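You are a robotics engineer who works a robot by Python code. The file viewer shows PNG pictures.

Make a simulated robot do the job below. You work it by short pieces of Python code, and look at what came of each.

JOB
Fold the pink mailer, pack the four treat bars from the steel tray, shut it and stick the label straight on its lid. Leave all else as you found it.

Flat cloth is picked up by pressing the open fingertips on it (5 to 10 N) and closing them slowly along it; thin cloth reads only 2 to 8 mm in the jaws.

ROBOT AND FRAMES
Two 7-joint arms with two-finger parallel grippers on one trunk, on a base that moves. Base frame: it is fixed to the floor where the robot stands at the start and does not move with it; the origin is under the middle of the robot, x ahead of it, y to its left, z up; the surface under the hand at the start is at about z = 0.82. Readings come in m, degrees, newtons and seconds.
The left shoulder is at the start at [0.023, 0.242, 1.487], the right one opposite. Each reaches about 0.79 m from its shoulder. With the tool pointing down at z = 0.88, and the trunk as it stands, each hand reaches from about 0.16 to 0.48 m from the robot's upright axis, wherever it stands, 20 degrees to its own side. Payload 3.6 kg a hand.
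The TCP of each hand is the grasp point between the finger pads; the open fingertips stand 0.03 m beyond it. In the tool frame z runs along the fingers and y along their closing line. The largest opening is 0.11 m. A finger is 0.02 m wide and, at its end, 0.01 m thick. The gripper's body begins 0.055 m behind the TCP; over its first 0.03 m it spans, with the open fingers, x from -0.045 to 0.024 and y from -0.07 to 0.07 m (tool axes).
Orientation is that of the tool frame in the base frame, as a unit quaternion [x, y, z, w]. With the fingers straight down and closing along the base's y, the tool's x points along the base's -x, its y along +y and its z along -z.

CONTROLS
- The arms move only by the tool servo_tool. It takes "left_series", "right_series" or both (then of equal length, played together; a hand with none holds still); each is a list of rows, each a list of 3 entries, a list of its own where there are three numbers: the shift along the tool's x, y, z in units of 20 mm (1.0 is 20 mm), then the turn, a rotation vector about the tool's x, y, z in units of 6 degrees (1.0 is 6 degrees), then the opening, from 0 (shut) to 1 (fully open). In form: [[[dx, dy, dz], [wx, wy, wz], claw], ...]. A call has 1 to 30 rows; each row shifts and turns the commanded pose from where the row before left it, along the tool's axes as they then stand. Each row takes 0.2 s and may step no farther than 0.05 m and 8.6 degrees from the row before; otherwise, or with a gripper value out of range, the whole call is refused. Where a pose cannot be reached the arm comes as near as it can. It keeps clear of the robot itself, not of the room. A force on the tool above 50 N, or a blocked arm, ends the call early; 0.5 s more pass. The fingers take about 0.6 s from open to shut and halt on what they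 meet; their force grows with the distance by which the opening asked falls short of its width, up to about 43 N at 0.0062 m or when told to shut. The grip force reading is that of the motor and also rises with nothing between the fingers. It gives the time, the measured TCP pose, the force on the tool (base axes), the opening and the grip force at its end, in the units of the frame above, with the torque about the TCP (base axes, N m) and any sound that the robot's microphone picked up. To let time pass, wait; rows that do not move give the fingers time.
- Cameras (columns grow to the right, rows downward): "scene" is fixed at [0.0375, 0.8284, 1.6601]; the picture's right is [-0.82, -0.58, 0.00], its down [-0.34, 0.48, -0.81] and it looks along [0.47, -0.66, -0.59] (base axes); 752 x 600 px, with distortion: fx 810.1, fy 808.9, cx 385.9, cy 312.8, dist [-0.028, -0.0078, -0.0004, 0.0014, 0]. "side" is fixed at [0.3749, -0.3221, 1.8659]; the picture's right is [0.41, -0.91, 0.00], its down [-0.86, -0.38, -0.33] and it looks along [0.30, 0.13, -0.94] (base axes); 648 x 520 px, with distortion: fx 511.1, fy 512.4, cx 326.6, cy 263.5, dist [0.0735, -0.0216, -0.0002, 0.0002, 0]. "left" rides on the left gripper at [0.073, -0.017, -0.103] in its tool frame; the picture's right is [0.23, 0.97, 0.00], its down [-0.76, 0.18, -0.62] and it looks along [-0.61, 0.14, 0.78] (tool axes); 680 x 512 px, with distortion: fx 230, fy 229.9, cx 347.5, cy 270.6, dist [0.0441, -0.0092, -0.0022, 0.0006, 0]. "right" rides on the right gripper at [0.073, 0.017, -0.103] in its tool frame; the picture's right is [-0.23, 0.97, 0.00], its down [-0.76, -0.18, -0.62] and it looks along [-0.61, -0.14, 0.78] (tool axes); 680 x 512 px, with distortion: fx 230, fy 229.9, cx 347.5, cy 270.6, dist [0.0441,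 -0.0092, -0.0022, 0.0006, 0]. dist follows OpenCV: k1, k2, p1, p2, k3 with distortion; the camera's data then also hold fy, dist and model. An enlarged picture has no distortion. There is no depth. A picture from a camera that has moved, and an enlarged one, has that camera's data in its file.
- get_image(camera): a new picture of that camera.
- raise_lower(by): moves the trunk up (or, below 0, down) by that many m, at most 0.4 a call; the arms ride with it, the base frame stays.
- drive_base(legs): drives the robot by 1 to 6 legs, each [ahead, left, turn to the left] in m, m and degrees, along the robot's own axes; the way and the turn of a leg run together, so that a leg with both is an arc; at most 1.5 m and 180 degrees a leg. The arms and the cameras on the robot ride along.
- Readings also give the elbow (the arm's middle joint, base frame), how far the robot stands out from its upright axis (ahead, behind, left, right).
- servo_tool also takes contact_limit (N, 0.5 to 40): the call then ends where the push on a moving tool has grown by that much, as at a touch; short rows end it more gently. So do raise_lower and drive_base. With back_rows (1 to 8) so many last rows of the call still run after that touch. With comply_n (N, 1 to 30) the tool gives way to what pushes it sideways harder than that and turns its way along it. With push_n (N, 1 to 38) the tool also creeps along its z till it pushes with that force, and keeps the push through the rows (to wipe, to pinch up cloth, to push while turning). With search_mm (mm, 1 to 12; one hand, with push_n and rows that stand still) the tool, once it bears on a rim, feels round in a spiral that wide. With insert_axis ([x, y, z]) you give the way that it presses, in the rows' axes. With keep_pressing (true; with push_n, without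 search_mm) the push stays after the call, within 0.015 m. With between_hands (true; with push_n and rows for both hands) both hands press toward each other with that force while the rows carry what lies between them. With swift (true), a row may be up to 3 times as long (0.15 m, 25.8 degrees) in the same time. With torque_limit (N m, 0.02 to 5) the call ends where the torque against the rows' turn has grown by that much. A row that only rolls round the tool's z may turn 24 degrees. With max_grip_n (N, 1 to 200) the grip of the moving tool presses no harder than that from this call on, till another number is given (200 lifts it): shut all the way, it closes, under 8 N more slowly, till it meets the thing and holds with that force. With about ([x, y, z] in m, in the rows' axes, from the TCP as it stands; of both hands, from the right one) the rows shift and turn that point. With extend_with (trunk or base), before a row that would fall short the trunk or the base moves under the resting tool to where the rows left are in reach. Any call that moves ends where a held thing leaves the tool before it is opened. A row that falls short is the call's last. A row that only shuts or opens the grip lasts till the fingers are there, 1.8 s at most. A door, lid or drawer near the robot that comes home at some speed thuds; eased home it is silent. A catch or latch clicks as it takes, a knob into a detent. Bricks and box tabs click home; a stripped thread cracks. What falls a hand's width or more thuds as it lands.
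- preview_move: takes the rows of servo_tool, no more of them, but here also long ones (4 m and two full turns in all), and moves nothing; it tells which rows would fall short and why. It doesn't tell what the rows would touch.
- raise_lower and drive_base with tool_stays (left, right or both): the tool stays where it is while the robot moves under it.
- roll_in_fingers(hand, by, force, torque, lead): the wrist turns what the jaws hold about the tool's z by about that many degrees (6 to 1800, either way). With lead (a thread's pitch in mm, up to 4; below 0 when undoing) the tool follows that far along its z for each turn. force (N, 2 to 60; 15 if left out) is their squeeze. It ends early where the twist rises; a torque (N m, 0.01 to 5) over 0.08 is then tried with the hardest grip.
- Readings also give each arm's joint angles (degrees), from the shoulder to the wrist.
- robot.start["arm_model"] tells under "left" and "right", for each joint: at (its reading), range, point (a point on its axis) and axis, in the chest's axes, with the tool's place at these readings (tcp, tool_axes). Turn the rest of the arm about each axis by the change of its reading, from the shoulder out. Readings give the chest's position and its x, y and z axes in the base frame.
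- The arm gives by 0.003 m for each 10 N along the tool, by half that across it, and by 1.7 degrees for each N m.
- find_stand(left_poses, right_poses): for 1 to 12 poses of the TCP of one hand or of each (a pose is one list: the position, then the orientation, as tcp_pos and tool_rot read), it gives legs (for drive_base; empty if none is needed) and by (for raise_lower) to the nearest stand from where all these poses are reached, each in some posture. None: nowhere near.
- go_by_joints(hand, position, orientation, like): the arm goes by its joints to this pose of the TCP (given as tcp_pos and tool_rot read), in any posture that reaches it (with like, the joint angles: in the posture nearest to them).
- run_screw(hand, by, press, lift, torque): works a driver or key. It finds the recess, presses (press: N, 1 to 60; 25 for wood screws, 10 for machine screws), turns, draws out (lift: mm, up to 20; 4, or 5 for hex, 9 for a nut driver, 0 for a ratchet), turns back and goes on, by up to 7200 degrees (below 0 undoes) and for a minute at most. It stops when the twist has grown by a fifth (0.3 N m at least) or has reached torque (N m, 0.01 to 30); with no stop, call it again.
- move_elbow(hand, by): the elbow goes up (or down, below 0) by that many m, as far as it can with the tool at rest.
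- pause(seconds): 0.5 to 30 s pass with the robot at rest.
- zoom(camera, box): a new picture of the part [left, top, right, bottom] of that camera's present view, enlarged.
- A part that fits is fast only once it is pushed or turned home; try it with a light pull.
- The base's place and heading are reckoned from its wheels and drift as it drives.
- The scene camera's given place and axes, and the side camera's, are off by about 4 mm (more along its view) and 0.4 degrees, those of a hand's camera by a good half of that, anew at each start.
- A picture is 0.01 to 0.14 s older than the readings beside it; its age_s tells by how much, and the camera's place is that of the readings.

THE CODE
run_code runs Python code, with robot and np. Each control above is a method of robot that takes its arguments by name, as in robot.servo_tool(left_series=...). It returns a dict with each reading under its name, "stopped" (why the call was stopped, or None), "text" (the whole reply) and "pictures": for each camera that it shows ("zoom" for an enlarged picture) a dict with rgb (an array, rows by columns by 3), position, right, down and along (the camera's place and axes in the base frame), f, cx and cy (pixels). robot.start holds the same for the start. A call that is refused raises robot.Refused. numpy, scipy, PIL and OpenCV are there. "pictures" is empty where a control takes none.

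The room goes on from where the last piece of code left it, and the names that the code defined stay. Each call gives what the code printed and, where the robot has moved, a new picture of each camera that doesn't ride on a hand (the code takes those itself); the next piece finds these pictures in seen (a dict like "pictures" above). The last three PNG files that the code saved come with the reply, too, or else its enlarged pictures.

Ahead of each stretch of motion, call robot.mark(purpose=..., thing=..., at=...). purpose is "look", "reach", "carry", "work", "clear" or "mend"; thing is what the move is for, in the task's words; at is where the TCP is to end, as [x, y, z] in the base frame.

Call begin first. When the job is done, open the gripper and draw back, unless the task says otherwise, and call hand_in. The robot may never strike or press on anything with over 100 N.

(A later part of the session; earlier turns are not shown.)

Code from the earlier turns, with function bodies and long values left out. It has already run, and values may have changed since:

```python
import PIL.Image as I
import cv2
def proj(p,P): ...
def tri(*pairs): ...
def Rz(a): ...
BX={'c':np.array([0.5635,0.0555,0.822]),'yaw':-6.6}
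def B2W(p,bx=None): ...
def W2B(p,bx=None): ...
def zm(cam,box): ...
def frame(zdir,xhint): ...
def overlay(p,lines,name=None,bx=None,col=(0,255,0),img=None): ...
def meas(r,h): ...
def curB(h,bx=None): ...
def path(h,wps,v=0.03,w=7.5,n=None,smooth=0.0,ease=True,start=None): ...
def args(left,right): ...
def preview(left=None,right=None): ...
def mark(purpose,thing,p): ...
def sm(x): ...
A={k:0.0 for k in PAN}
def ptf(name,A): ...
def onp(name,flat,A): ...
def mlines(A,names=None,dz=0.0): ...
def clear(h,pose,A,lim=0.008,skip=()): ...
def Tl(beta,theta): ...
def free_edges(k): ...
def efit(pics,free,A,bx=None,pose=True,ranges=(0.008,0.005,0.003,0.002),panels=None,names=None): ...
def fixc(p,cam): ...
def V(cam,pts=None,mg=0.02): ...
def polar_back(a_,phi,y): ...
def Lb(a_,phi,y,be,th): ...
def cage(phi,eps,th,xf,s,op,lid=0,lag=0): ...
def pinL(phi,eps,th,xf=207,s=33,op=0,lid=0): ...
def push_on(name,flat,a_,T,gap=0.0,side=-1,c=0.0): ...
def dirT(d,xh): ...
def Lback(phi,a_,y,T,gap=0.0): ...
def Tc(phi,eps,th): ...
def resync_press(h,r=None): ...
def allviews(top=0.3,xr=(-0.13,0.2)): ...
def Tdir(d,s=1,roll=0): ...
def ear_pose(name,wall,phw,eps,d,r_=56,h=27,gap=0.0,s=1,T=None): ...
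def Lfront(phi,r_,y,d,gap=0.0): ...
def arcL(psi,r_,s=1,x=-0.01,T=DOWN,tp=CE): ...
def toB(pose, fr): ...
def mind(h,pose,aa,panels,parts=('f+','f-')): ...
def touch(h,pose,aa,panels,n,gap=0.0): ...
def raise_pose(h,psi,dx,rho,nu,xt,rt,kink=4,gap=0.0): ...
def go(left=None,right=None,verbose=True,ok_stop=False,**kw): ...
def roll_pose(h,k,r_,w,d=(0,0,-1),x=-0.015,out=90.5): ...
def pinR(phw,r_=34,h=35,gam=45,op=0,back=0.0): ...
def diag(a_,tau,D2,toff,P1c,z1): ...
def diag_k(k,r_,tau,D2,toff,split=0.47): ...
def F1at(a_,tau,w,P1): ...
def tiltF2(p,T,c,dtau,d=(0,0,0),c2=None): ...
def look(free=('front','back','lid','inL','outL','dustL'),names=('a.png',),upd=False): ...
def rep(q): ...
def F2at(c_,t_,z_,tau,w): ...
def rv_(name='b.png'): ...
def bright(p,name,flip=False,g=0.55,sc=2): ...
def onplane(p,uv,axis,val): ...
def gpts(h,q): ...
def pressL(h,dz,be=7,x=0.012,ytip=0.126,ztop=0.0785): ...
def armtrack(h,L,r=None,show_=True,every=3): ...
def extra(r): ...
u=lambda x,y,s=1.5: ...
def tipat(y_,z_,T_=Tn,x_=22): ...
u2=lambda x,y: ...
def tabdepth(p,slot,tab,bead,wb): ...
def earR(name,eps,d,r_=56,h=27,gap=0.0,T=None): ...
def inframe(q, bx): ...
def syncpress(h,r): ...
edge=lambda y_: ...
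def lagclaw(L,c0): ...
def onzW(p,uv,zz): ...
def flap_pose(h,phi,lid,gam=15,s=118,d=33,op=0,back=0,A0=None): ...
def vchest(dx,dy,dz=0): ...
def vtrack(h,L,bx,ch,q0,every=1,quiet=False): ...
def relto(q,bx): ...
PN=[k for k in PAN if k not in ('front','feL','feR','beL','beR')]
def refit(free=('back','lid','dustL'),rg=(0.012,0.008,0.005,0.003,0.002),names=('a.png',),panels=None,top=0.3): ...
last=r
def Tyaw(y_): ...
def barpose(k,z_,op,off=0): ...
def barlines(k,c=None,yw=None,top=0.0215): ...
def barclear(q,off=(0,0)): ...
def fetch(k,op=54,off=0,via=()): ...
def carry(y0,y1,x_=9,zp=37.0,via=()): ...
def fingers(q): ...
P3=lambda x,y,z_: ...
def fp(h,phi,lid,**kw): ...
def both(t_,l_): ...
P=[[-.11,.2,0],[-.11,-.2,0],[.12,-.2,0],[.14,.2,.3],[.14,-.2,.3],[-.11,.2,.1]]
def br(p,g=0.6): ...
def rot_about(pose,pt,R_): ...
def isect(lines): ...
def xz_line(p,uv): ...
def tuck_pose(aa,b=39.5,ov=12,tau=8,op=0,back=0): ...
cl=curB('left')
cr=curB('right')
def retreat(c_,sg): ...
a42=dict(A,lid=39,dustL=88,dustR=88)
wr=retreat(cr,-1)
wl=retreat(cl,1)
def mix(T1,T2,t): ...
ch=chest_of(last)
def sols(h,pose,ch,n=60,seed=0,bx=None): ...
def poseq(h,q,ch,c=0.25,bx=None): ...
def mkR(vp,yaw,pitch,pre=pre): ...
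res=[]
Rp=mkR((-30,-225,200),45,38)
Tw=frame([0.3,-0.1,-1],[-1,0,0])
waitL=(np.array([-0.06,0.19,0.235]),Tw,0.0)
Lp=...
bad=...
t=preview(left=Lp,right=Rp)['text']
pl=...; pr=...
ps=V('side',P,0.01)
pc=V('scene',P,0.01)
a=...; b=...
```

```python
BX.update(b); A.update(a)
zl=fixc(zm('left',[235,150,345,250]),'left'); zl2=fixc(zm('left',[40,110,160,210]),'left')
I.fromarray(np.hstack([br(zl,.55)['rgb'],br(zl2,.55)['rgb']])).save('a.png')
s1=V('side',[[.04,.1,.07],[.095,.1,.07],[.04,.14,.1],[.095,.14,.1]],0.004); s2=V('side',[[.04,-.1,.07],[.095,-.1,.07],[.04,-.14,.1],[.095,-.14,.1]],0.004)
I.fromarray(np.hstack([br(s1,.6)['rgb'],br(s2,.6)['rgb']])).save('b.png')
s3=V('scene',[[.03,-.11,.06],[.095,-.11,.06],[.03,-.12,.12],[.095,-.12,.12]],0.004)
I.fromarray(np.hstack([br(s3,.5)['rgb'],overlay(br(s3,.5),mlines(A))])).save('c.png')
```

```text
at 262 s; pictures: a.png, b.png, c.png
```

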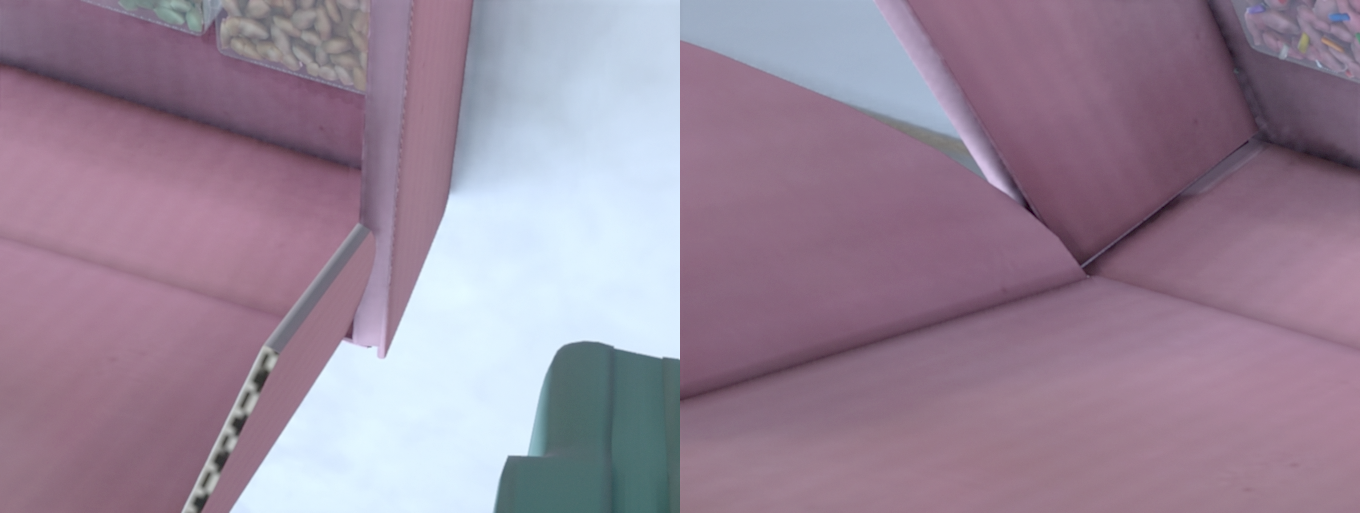

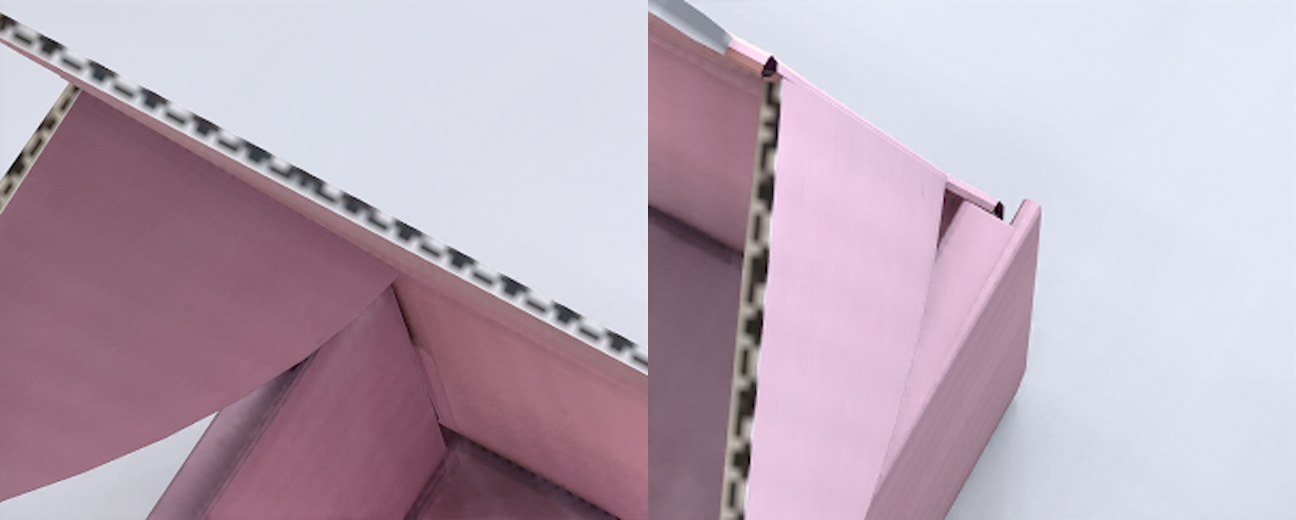

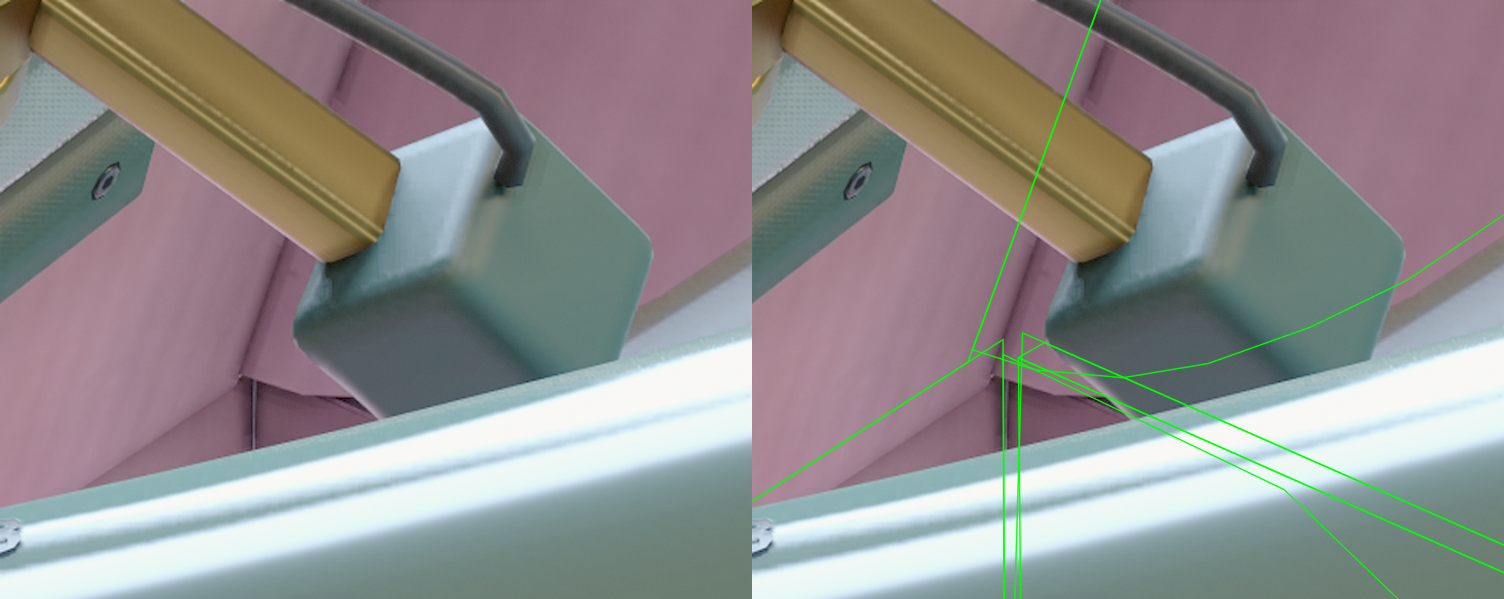

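```python
print('root R',tri((s2,(299,177)),(zl2,(407,277))),tri((s2,(299,177)),(s3,(240,378))),onp('dustR',(155,-112.5),A)*1000)
zr=fixc(zm('right',[200,100,400,270]),'right')
s4=V('side',[onp('tuck',(306,-107),A),onp('tuck',(373,-88),A),onp('dustR',(277,-176),A),onp('tuck',(373,-60),A)],0.008)
s5=V('scene',[onp('tuck',(306,-107),A),onp('tuck',(373,-88),A),onp('dustR',(277,-176),A),onp('tuck',(373,-60),A)],0.008)
I.fromarray(np.hstack([br(zr,.7)['rgb'],overlay(br(zr,.7),mlines(A))])).save('a.png')
I.fromarray(np.hstack([br(s4,.7)['rgb'],overlay(br(s4,.7),mlines(A))])).save('b.png')
I.fromarray(np.hstack([br(s5,.7)['rgb'],overlay(br(s5,.7),mlines(A))])).save('c.png')
```

```text
root R (array([ 0.693, -0.201,  0.893]), [0.0007563002058734257, 0.0007563002058731493]) (array([ 0.691, -0.202,  0.893]), [0.0011859617876564018, 0.00118596178765655]) [  81.286 -112.5     75.337]
at 262 s; pictures: a.png, b.png, c.png
```

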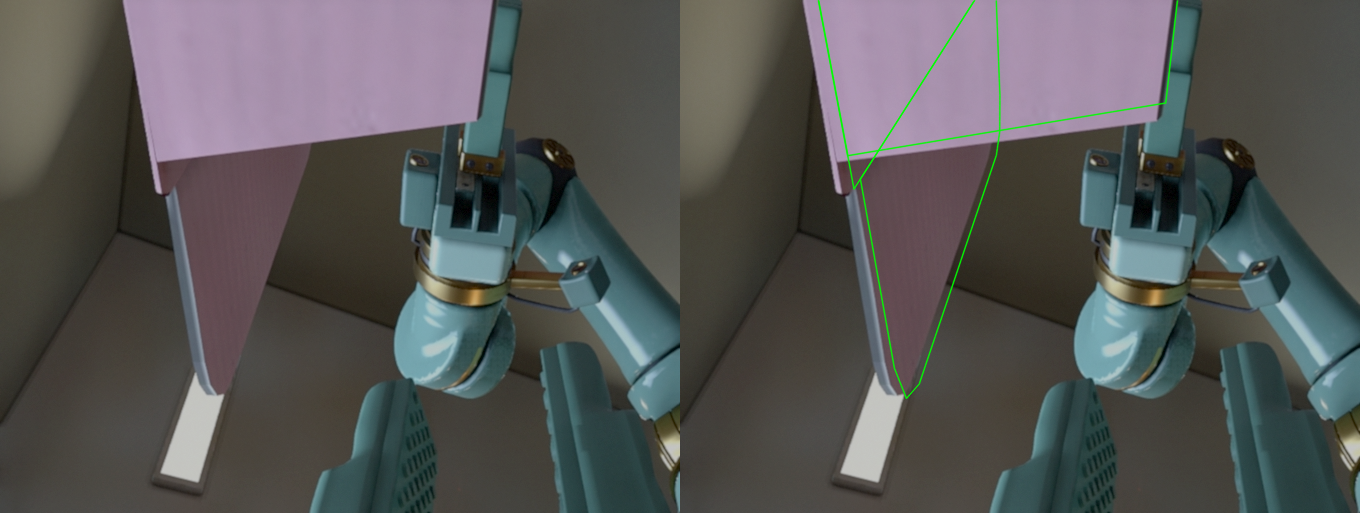

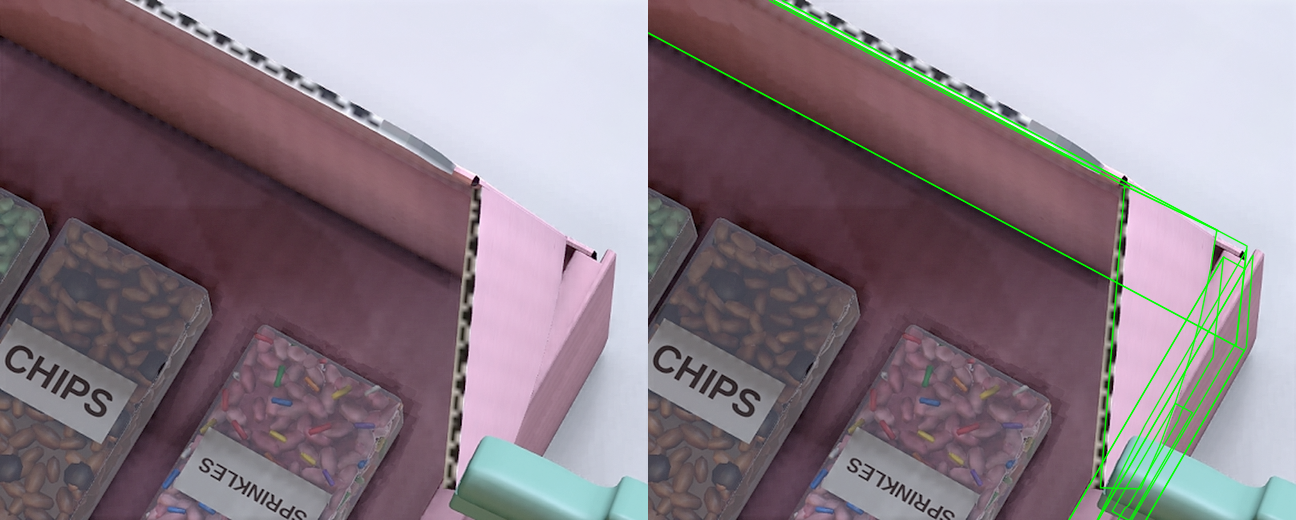

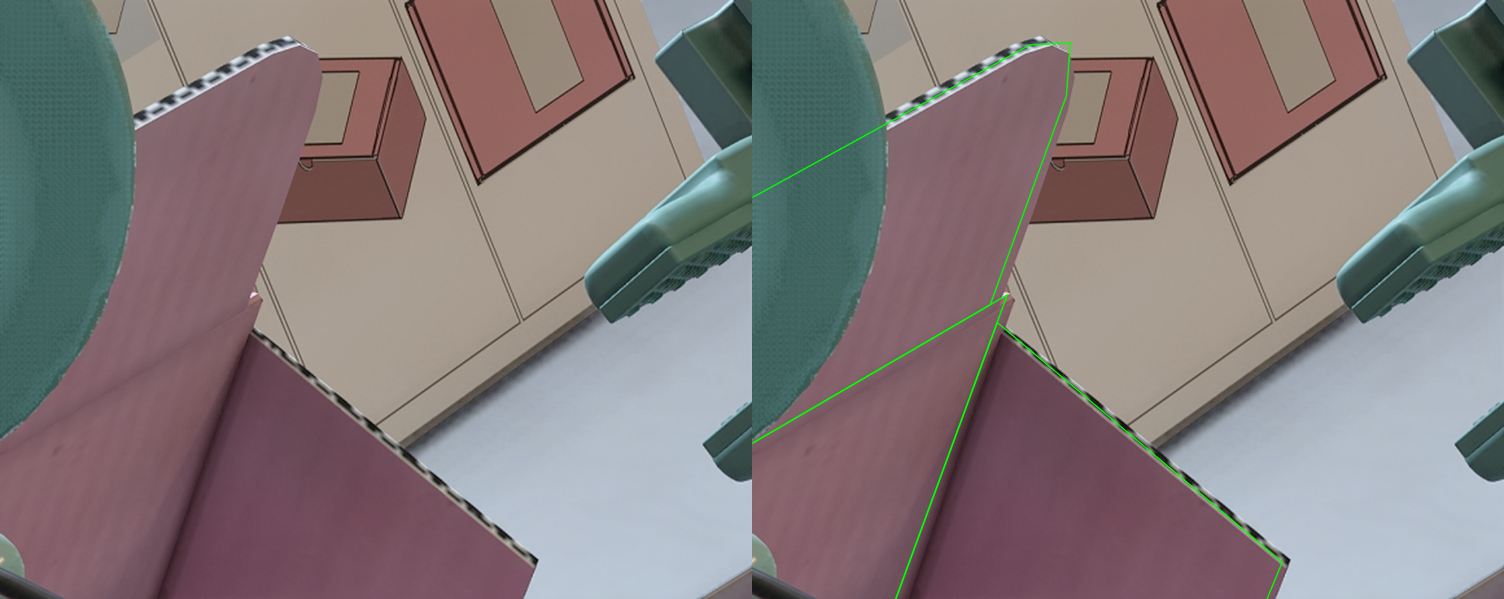

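```python
def triB(*pairs):
    X,e=tri(*pairs); return (W2B(X)*1000).round(1),(np.array(e)*1000).round(1)
print('root',triB((s2,(299,177)),(zl2,(407,277)),(s3,(240,378))),(onp('dustR',(155,-112.5),A)*1000).round(1))
for nm,uv,m in [('K',[(163,192),(476,181),(256,297)],onp('lid',(306.5,-112.5),A)),('flap corner',[(479,118),(450,487),(536,562)],onp('dustR',(277,-176),A)),('flap root front',[(160,161),(477,189),(252,332)],onp('dustR',(300,-112.5),A))]:
    pp=list(zip((zr,s4,s5),uv)); print(nm,triB(*pp),triB(pp[0],pp[1])[0],triB(pp[1],pp[2])[0],triB(pp[0],pp[2])[0],'model',(m*1000).round(1))
print('tip edge', triB((s4,(383,127)),(s5,(290,41))), (onp('tuck',(373.5,-88),A)*1000).round(1))
# fingertip check
Pm,Tm=meas(last,'right'); w=last['right_gripper_width']
tp=[Pm+Tm@np.array([x,s*(w/2),0.03]) for s in (1,-1) for x in (-.01,.01)]
print([proj(s5,np.array([t]))[0].round(0) for t in tp]); print([proj(s4,np.array([t]))[0].round(0) for t in tp]); print([proj(zr,np.array([t]))[0].round(0) for t in tp])
```

```text
root (array([  80.3, -112.7,   71.1]), array([0.3, 1.9, 2.2])) [  81.3 -112.5   75.3]
K (array([  36. , -113.6,  219.5]), array([1.2, 0.4, 1.1])) [  36.3 -113.4  220.5] [  35.8 -113.2  218.7] [  36.3 -114.9  218.8] model [  35.2 -112.5  219.6]
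flap corner (array([ -13.3, -134.3,  174.9]), array([1.2, 0.2, 1.3])) [ -13.  -134.3  175.8] [ -13.4 -134.3  173.8] [ -13.4 -134.4  174.9] model [ -12.6 -134.4  173.4]
flap root front (array([  36.8, -113.6,  212.8]), array([1.9, 0.6, 1.7])) [  37.2 -113.5  214.3] [  36.5 -113.   211.7] [  37.3 -115.6  211.8] model [  37.1 -112.5  213.5]
tip edge (array([  20.4, -101.7,  276.6]), array([1.4, 1.4])) [ 14.8 -88.  283.5]
[array([763., 373.]), array([688., 436.]), array([676., 260.]), array([603., 325.])]
[array([386., 609.]), array([405., 570.]), array([433., 506.]), array([451., 469.])]
[array([559., 426.]), array([543., 342.]), array([449., 447.]), array([424., 368.])]
at 262 s; pictures: none, as the robot has not moved
```

```python
BX['c']=B2W([0.0,-0.0007,0]); A.update(back=88.6,lid=18.6,tuck=-0.5,dustL=75,dustR=70)
print((onp('lid',(306.5,-112.5),A)*1000).round(1))
TK=dict(b=39,ov=12,tau=8)
g0=tuck_pose(A,op=24,**TK); pre=tuck_pose(A,op=24,back=26,**TK)
Rp=path('right',[pre,g0],v=0.02,w=7,smooth=0.6)
for q in Rp: print((q[0]*1000).round(0),clear('right',q,A,0.02))
t=preview(right=Rp)['text']
mark('reach','tuck flap of the lid',g0[0])
if 'every row' in t:
    r=go(right=Rp)
    zr=fixc(zm('right',[270,130,430,310]),'right')
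    s4=V('side',[onp('tuck',(306,-107),A),onp('tuck',(373,-88),A),onp('tuck',(345,-140),A),onp('tuck',(373,-70),A)],0.012)
    s5=V('scene',[onp('tuck',(306,-107),A),onp('tuck',(373,-88),A),onp('tuck',(345,-140),A),onp('tuck',(373,-70),A)],0.012)
    I.fromarray(np.hstack([br(zr,.7)['rgb'],overlay(br(zr,.7),mlines(A))])).save('a.png')
    I.fromarray(np.hstack([br(s4,.7)['rgb'],overlay(br(s4,.7),mlines(A))])).save('b.png')
    I.fromarray(np.hstack([br(s5,.7)['rgb'],overlay(br(s5,.7),mlines(A))])).save('c.png')
```

```text
[  35.7 -112.5  220.1]
[ -26. -167.  224.] {}
[ -10. -162.  233.] {}
[   7. -157.  242.] {'f-/tuck': np.float64(18.3)}
[  22. -150.  250.] {'f+/tuck': np.float64(19.4), 'f-/tuck': np.float64(13.2)}
[  25. -135.  255.] {'f+/tuck': np.float64(10.7), 'f-/tuck': np.float64(10.7)}
[  25. -125.  256.] {'f+/tuck': np.float64(10.7), 'f-/tuck': np.float64(10.7)}
every row is in reach
t 264.0 stopped: None
  left B [-63.3 190.  236. ] F [-0.29 -0.13 -0.1 ] M [ 0.002 -0.02   0.   ] w 0.0 ff 27.2 q [76.3, 48.9, -75.7, 130.0, 100.4, -109.2, 116.0]
  right B [  25.4 -125.1  257. ] F [-0.07  0.7  -0.2 ] M [-0.001  0.01  -0.01 ] w 0.0248 ff 0.0 q [82.7, 42.8, -113.0, 72.4, -1.6, 84.9, 10.6]
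  >> right joints allow a turn about the tool's z of: [180.0, -210.0]
  >> stops so far: 1, the hardest at 76 N
at 264 s; pictures: scene, side, a.png, b.png, c.png
```

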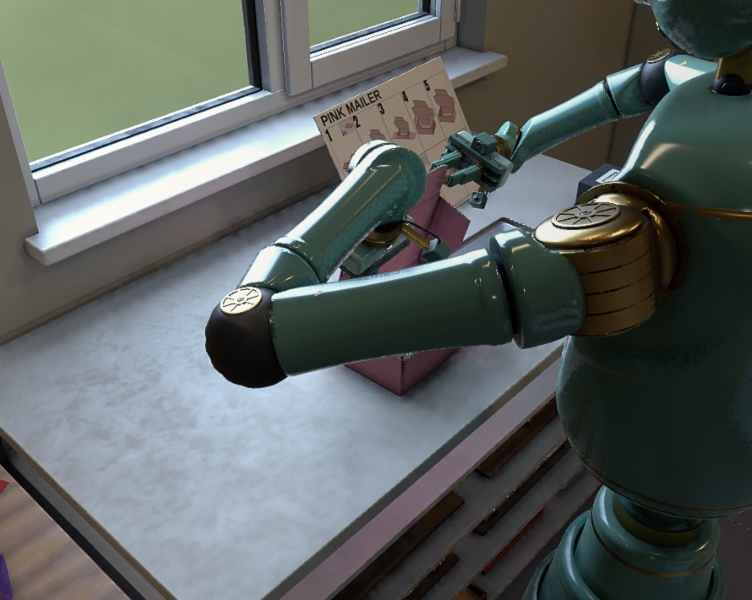

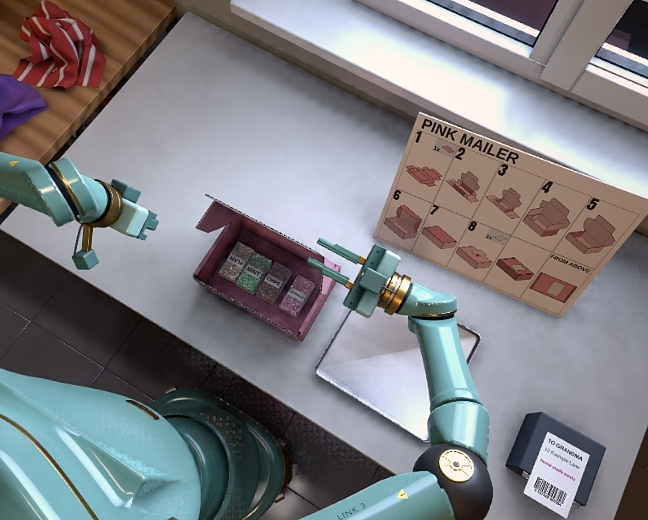

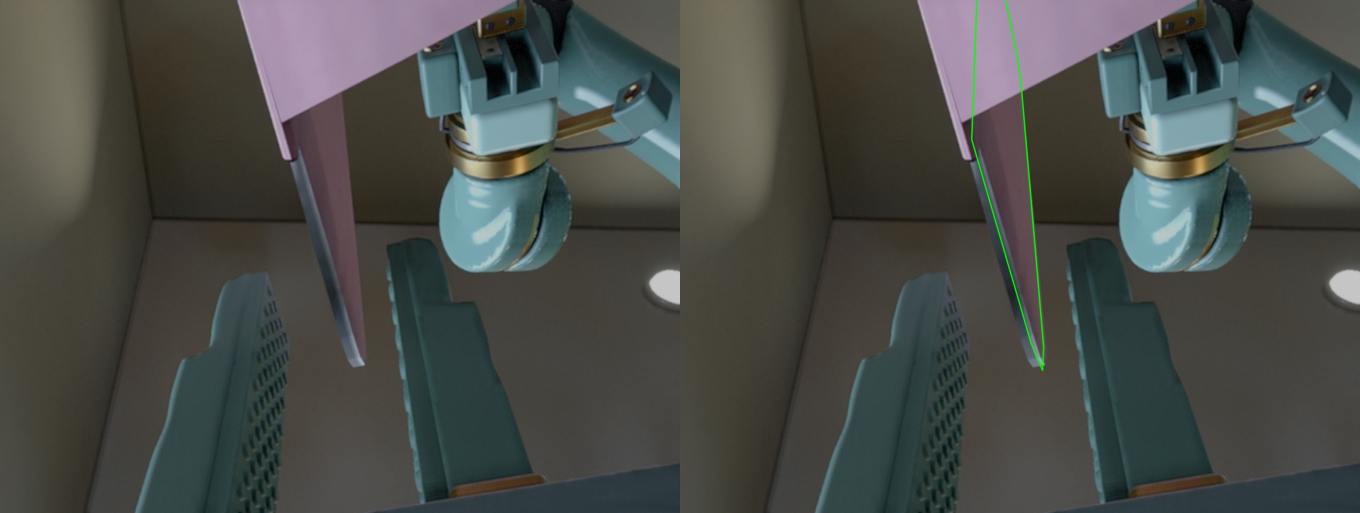

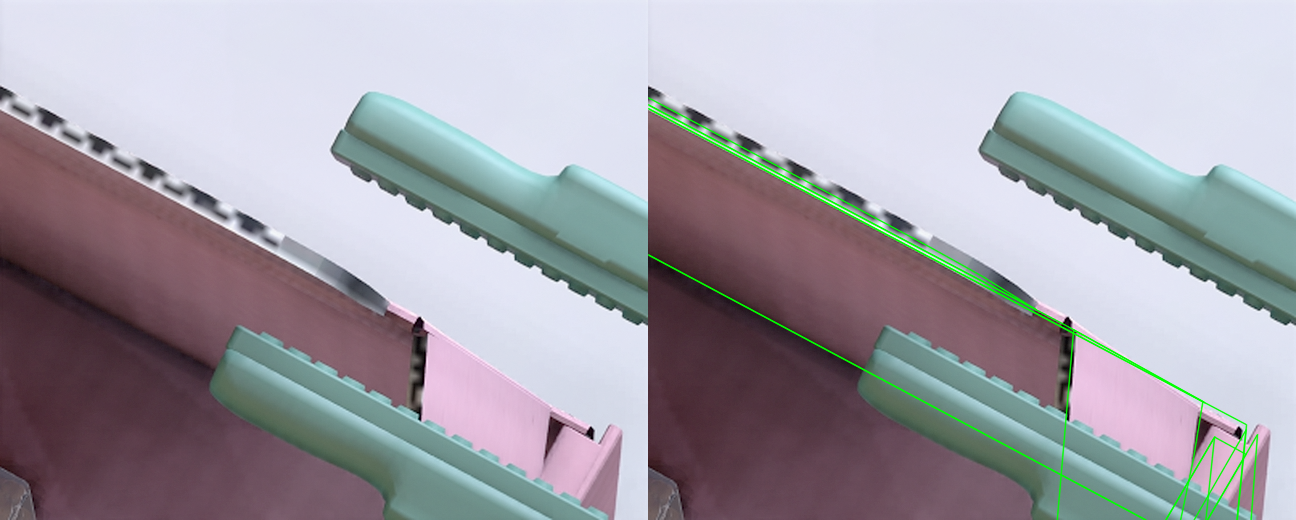

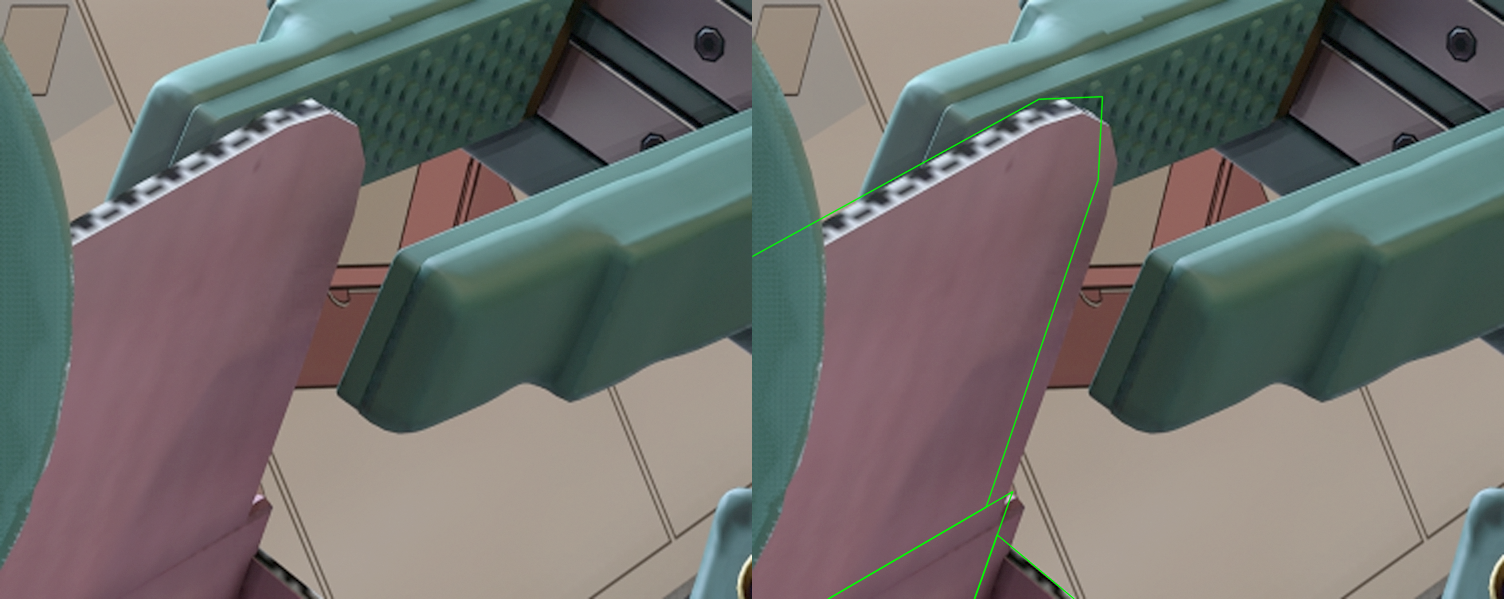

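```python
c_=curB('right')
mark('work','tuck flap and lid of the mailer',tuck_pose(dict(A,lid=68,tuck=98),**TK)[0])
r=go(right=[(c_[0],c_[1],0.0)],max_grip_n=200)
def seqT(a0,a1,n,ease=True,dx0=0,dx1=0):
    u=np.arange(1,n+1)/n
    if ease and n>=4:
        w=np.ones(n); w[0]=w[-1]=0.5; u=np.cumsum(w)/w.sum()
    out=[]
    for t in u:
        aa=dict(A,**{k:a0[k]+(a1[k]-a0[k])*t for k in a1}); p,T,c=tuck_pose(aa,**TK); out.append((p+[(dx0+(dx1-dx0)*t)/1000,0,0],T,0.0))
    return out
L=seqT(dict(lid=18.6,tuck=-0.5),dict(lid=36,tuck=30),8)
if r['right_gripper_width']>0.001:
    r=go(right=L,contact_limit=9,ok_stop=True); extra(r)
    if not r['stopped']: A.update(lid=36,tuck=30,dustL=86,dustR=86)
    pl=V('left'); pr=V('right'); ps=V('side',P,0.02)
    overlay(br(pl),mlines(A),'a.png'); overlay(br(pr),mlines(A),'b.png'); overlay(br(ps),mlines(A),'c.png')
```

```text
t 264.6 stopped: None
  left B [-63.3 190.  236.1] F [-0.54  0.45  0.4 ] M [-0.018 -0.022  0.01 ] w 0.0 ff 27.1 q [76.3, 48.9, -75.7, 130.0, 100.4, -109.2, 116.0]
  right B [  25.9 -126.1  256.5] F [ 0.37 -0.77 -0.6 ] M [ 0.045  0.054 -0.02 ] w 0.0018 ff 43.5 q [82.7, 43.0, -113.0, 72.6, -1.5, 84.9, 10.7]
  >> right joints allow a turn about the tool's z of: [180.0, -210.0]
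  >> stops so far: 1, the hardest at 76 N
t 266.9 stopped: stopped in row 5 (right hand): the force on the tool changed by as much as was asked; the commanded pose now lies on the row's line, as far along as the tool got
  left B [-63.6 190.  236.2] F [-0.07 -0.31 -1.  ] M [-0.019 -0.012 -0.01 ] w 0.0 ff 27.0 q [75.9, 48.9, -75.7, 129.9, 99.9, -108.9, 115.7]
  right B [  -7.3 -125.4  244.3] F [0.02 0.91 1.8 ] M [0.09  0.219 0.08 ] w 0.0018 ff 42.9 q [78.7, 46.6, -108.7, 78.4, -6.9, 82.2, -9.8]
  >> right joints allow a turn about the tool's z of: [200.0, -190.0]
  >> stops so far: 1, the hardest at 76 N
  >> stopped in row 5 (right hand): the force on the tool changed by as much as was asked; the commanded pose now lies on the row's line, as far along as the tool got
['stops so far: 1, the hardest at 76 N', "stopped in row 5 (right hand): the force on the tool changed by as much as was asked; the commanded pose now lies on the row's line, as far along as the tool got"]
at 267 s; pictures: scene, side, a.png, b.png, c.png
```

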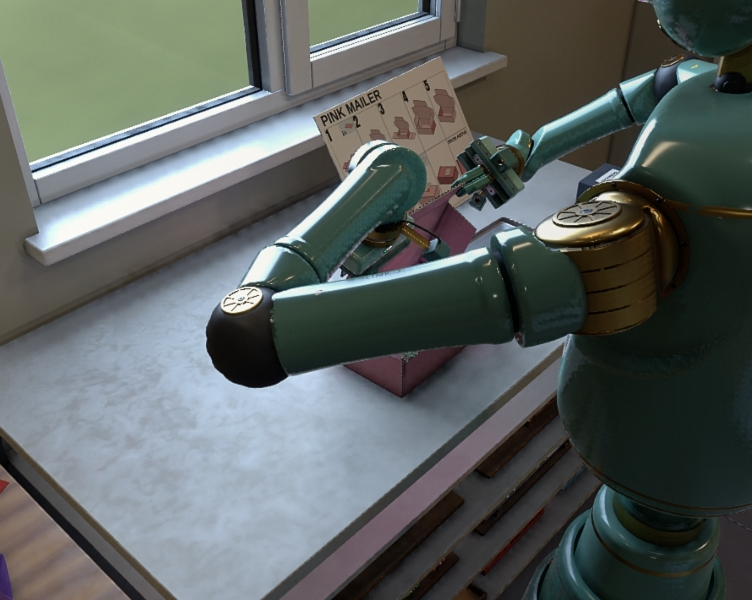

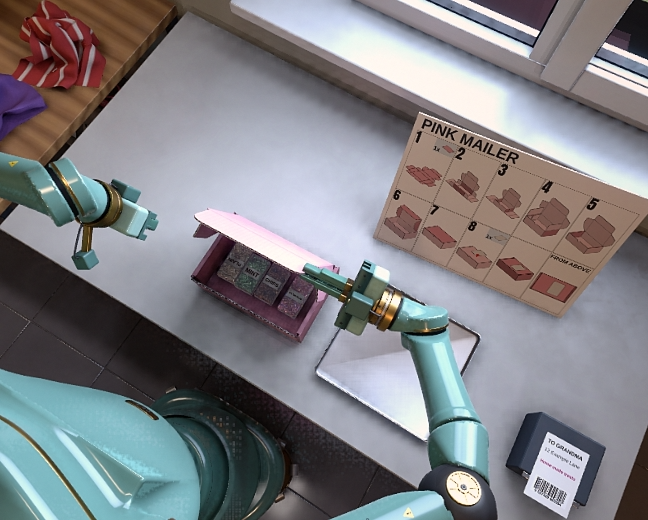

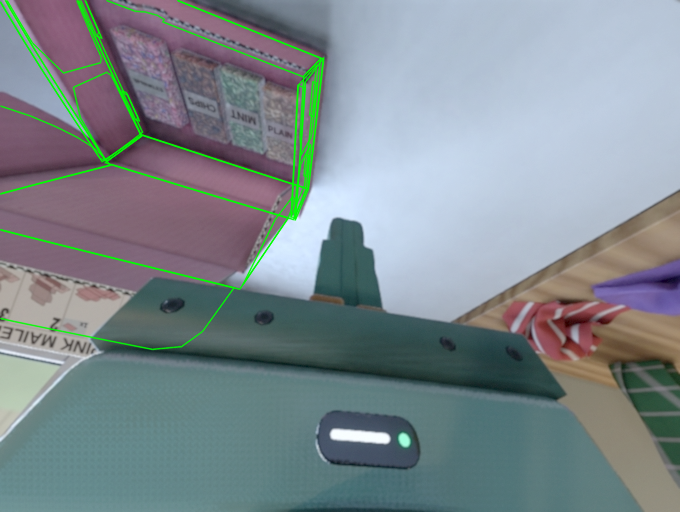

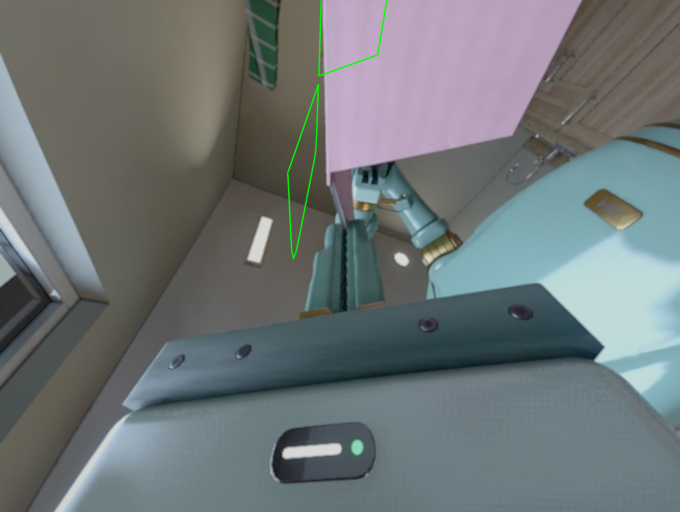

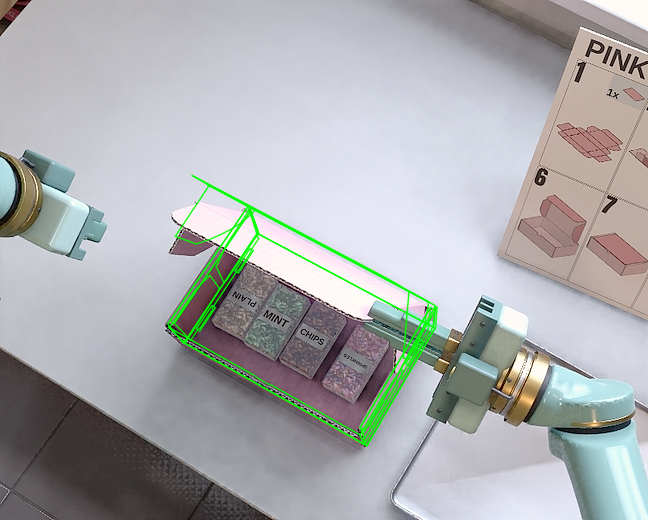

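```python
A.update(lid=26,tuck=14,dustL=78,dustR=72)
ps=V('side',P,0.01); pc=V('scene',P,0.01)
b,a=efit([ps,pc,pl,pr],['lid','tuck','dustL','dustR'],A,ranges=(0.012,0.008,0.005,0.003,0.002),names=[],panels=PN)
zl=fixc(zm('left',[235,150,345,250]),'left'); zl2=fixc(zm('left',[30,100,150,200]),'left')
I.fromarray(np.hstack([br(zl,.55)['rgb'],br(zl2,.55)['rgb']])).save('a.png')
I.fromarray(np.hstack([overlay(br(ps),mlines(a),bx=b),cv2.resize(overlay(br(pl),mlines(a),bx=b),(690,520))])).save('b.png')
I.fromarray(overlay(br(pc),mlines(a),bx=b)).save('c.png')
```

```text
shift [-2.9  1.8] dyaw -0.05 {'lid': 26.2, 'tuck': 11.9, 'dustL': 75.9, 'dustR': 66.3} n 283 med 0.61
at 267 s; pictures: a.png, b.png, c.png
```

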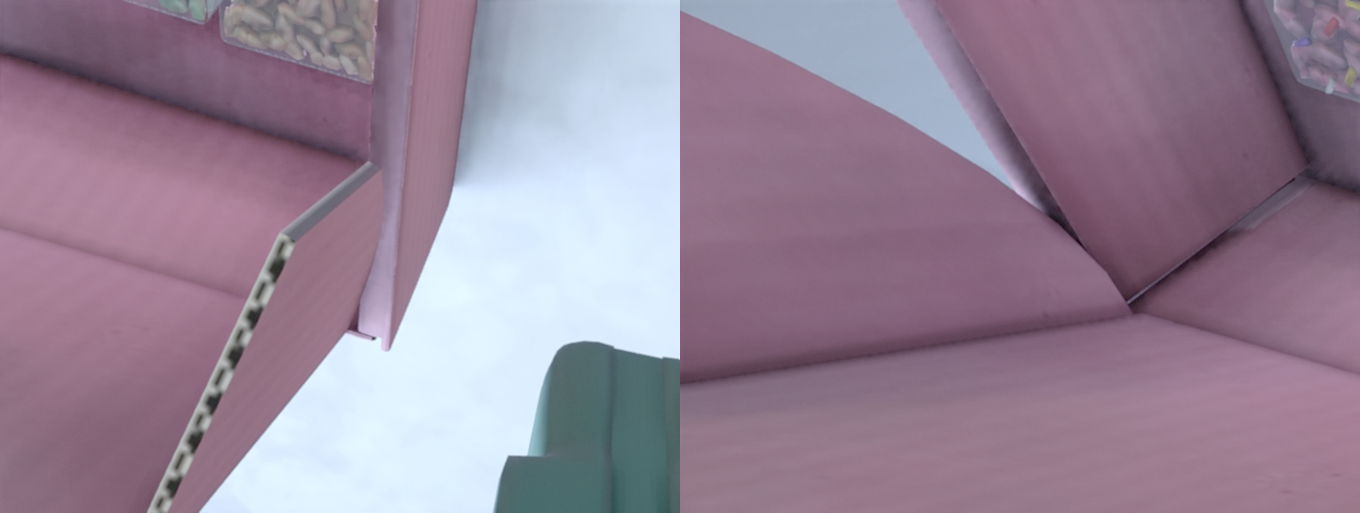

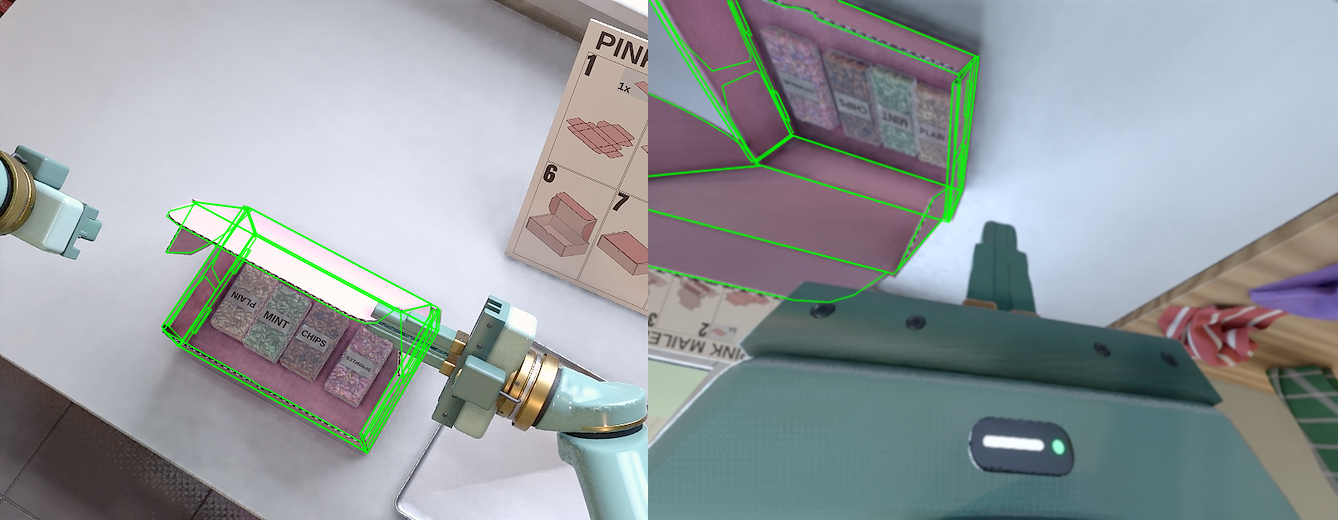

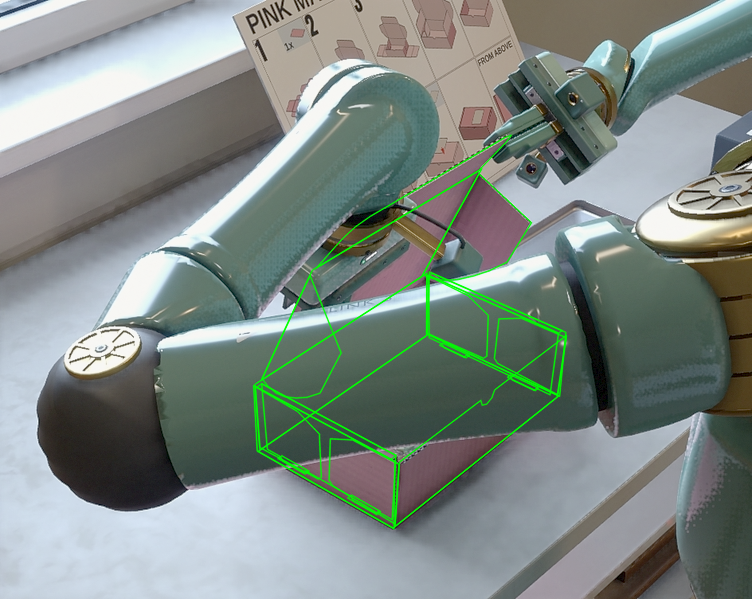

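```python
BX.update(b); A.update(a); A['tuck']=13
Pm,Tm=meas(last,'right'); R_,t_=ptf('tuck',A); TB=Rz(BX['yaw']).T@Tm
print('tip in tuck frame',((W2B(Pm)+TB[:,2]*.03-t_)@R_*1000).round(1),'tuck angle by hand',np.degrees(np.arctan2(-TB[2,0],TB[0,0])))
gL=fp('left',A['dustL'],A['lid'],op=26)[0]; pL=fp('left',A['dustL'],A['lid'],op=26,back=48)[0]
Lp=path('left',[(pL[0]+[0,0.012,0],pL[1],26/110),fp('left',A['dustL'],A['lid'],op=26,back=36)[0],gL],v=0.02,w=7,smooth=0.6)
for q in Lp: print((q[0]*1000).round(0),q[1][:,2].round(2),round(q[2]*110),clear('left',q,A,0.02))
for ph,l_,tk in [(76,26,13),(88,22,8),(95,21,5),(95,35,5),(90,49,5),(90,49,0)]:
    q,aa=fp('left',ph,l_,A0=dict(A,tuck=tk)); print(ph,l_,tk,{k:v for k,v in clear('left',q,aa,0.025).items() if 'dustL' not in k})
preview(left=Lp)
```

```text
tip in tuck frame [348.6 -97.5  -2.9] tuck angle by hand 51.78326128427518
[-60. 183. 233.] [ 0.33 -0.09 -0.94] 3 {}
[-57. 174. 229.] [ 0.42 -0.08 -0.9 ] 8 {}
[-55. 164. 225.] [ 0.5  -0.07 -0.86] 13 {}
[-53. 154. 222.] [ 0.58 -0.07 -0.81] 18 {}
[-51. 145. 218.] [ 0.65 -0.08 -0.75] 23 {}
[-45. 134. 212.] [ 0.69 -0.08 -0.72] 26 {}
[-35. 126. 201.] [ 0.7  -0.08 -0.71] 26 {'f+/dustL': np.float64(12.5), 'f-/dustL': np.float64(12.0)}
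[-22. 124. 188.] [ 0.7  -0.08 -0.71] 26 {'f+/dustL': np.float64(11.3), 'f-/dustL': np.float64(11.3), 'body/tuck': np.float64(13.5)}
[-16. 123. 181.] [ 0.7  -0.08 -0.71] 26 {'f+/dustL': np.float64(11.3), 'f-/dustL': np.float64(11.3), 'body/tuck': np.float64(10.0)}
76 26 13 {'f+/lid': np.float64(23.2), 'f-/lid': np.float64(23.2), 'body/tuck': np.float64(10.0)}
88 22 8 {'f+/lid': np.float64(23.1), 'f-/lid': np.float64(23.1), 'body/tuck': np.float64(12.8)}
95 21 5 {'f+/lid': np.float64(23.0), 'f-/lid': np.float64(22.1), 'body/tuck': np.float64(12.7)}
95 35 5 {'f+/lid': np.float64(23.0), 'f-/lid': np.float64(22.1), 'body/tuck': np.float64(12.7)}
90 49 5 {'f+/lid': np.float64(23.1), 'f-/lid': np.float64(23.1), 'body/tuck': np.float64(15.4)}
90 49 0 {'f+/lid': np.float64(23.1), 'f-/lid': np.float64(23.1), 'body/tuck': np.float64(20.3)}
every row is in reach
at 267 s; pictures: scene, side
```

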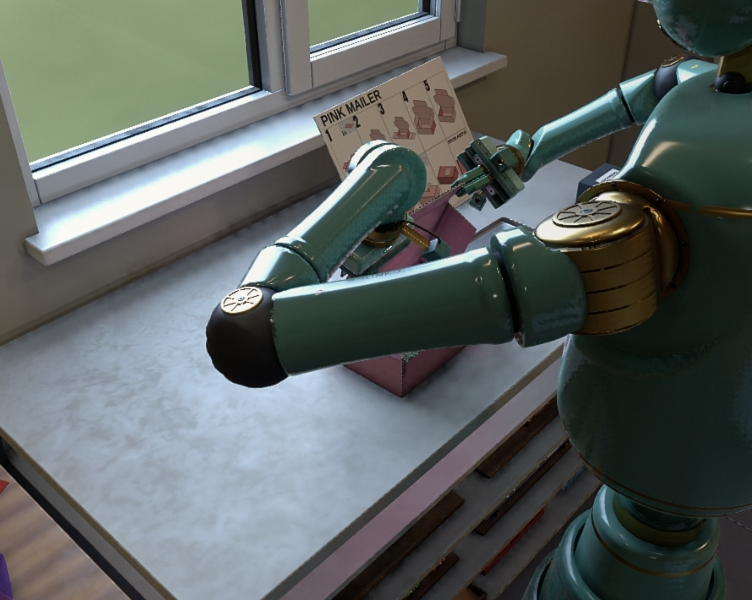

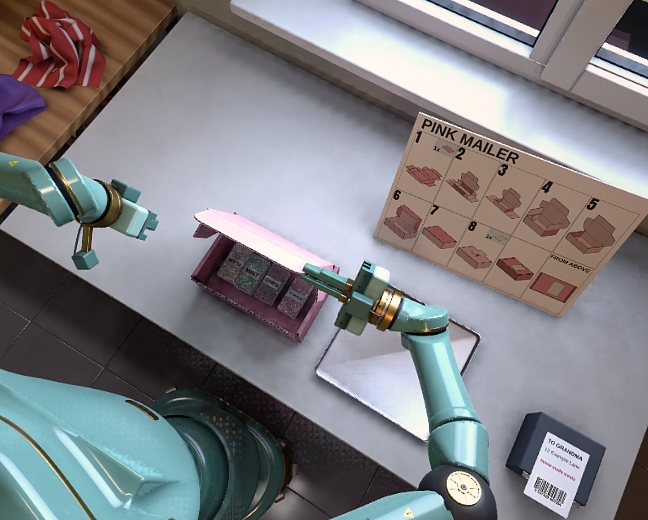

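```python
A['lid']=25.6; A['tuck']=14
gL=fp('left',A['dustL'],A['lid'],op=26)[0]; pL=fp('left',A['dustL'],A['lid'],op=26,back=48)[0]
Lp=path('left',[(pL[0]+[0,0.012,0],pL[1],26/110),fp('left',A['dustL'],A['lid'],op=26,back=36)[0],gL],v=0.02,w=7,smooth=0.6)
mark('mend','left dust flap of the mailer',gL[0])
r=go(left=Lp)
zl=fixc(zm('left',[240,150,440,340]),'left')
I.fromarray(np.hstack([br(zl)['rgb'],overlay(br(zl),mlines(A))])).save('a.png')
```

```text
t 269.2 stopped: None
  left B [-14.7 123.3 182.3] F [-0.25 -0.53 -0.4 ] M [-0.04  -0.004 -0.01 ] w 0.0263 ff 0.1 q [66.0, 36.5, -86.3, 125.6, 53.0, -104.6, 107.5]
  right B [  -4.  -126.9  244.4] F [-0.95 -0.59  0.7 ] M [0.235 0.173 0.17 ] w 0.0018 ff 43.4 q [78.7, 46.5, -108.6, 78.3, -7.0, 82.3, -10.0]
  >> left joints allow a turn about the tool's z of: [320.0, -130.0]
  >> stops so far: 1, the hardest at 76 N
at 270 s; pictures: scene, side, a.png
```

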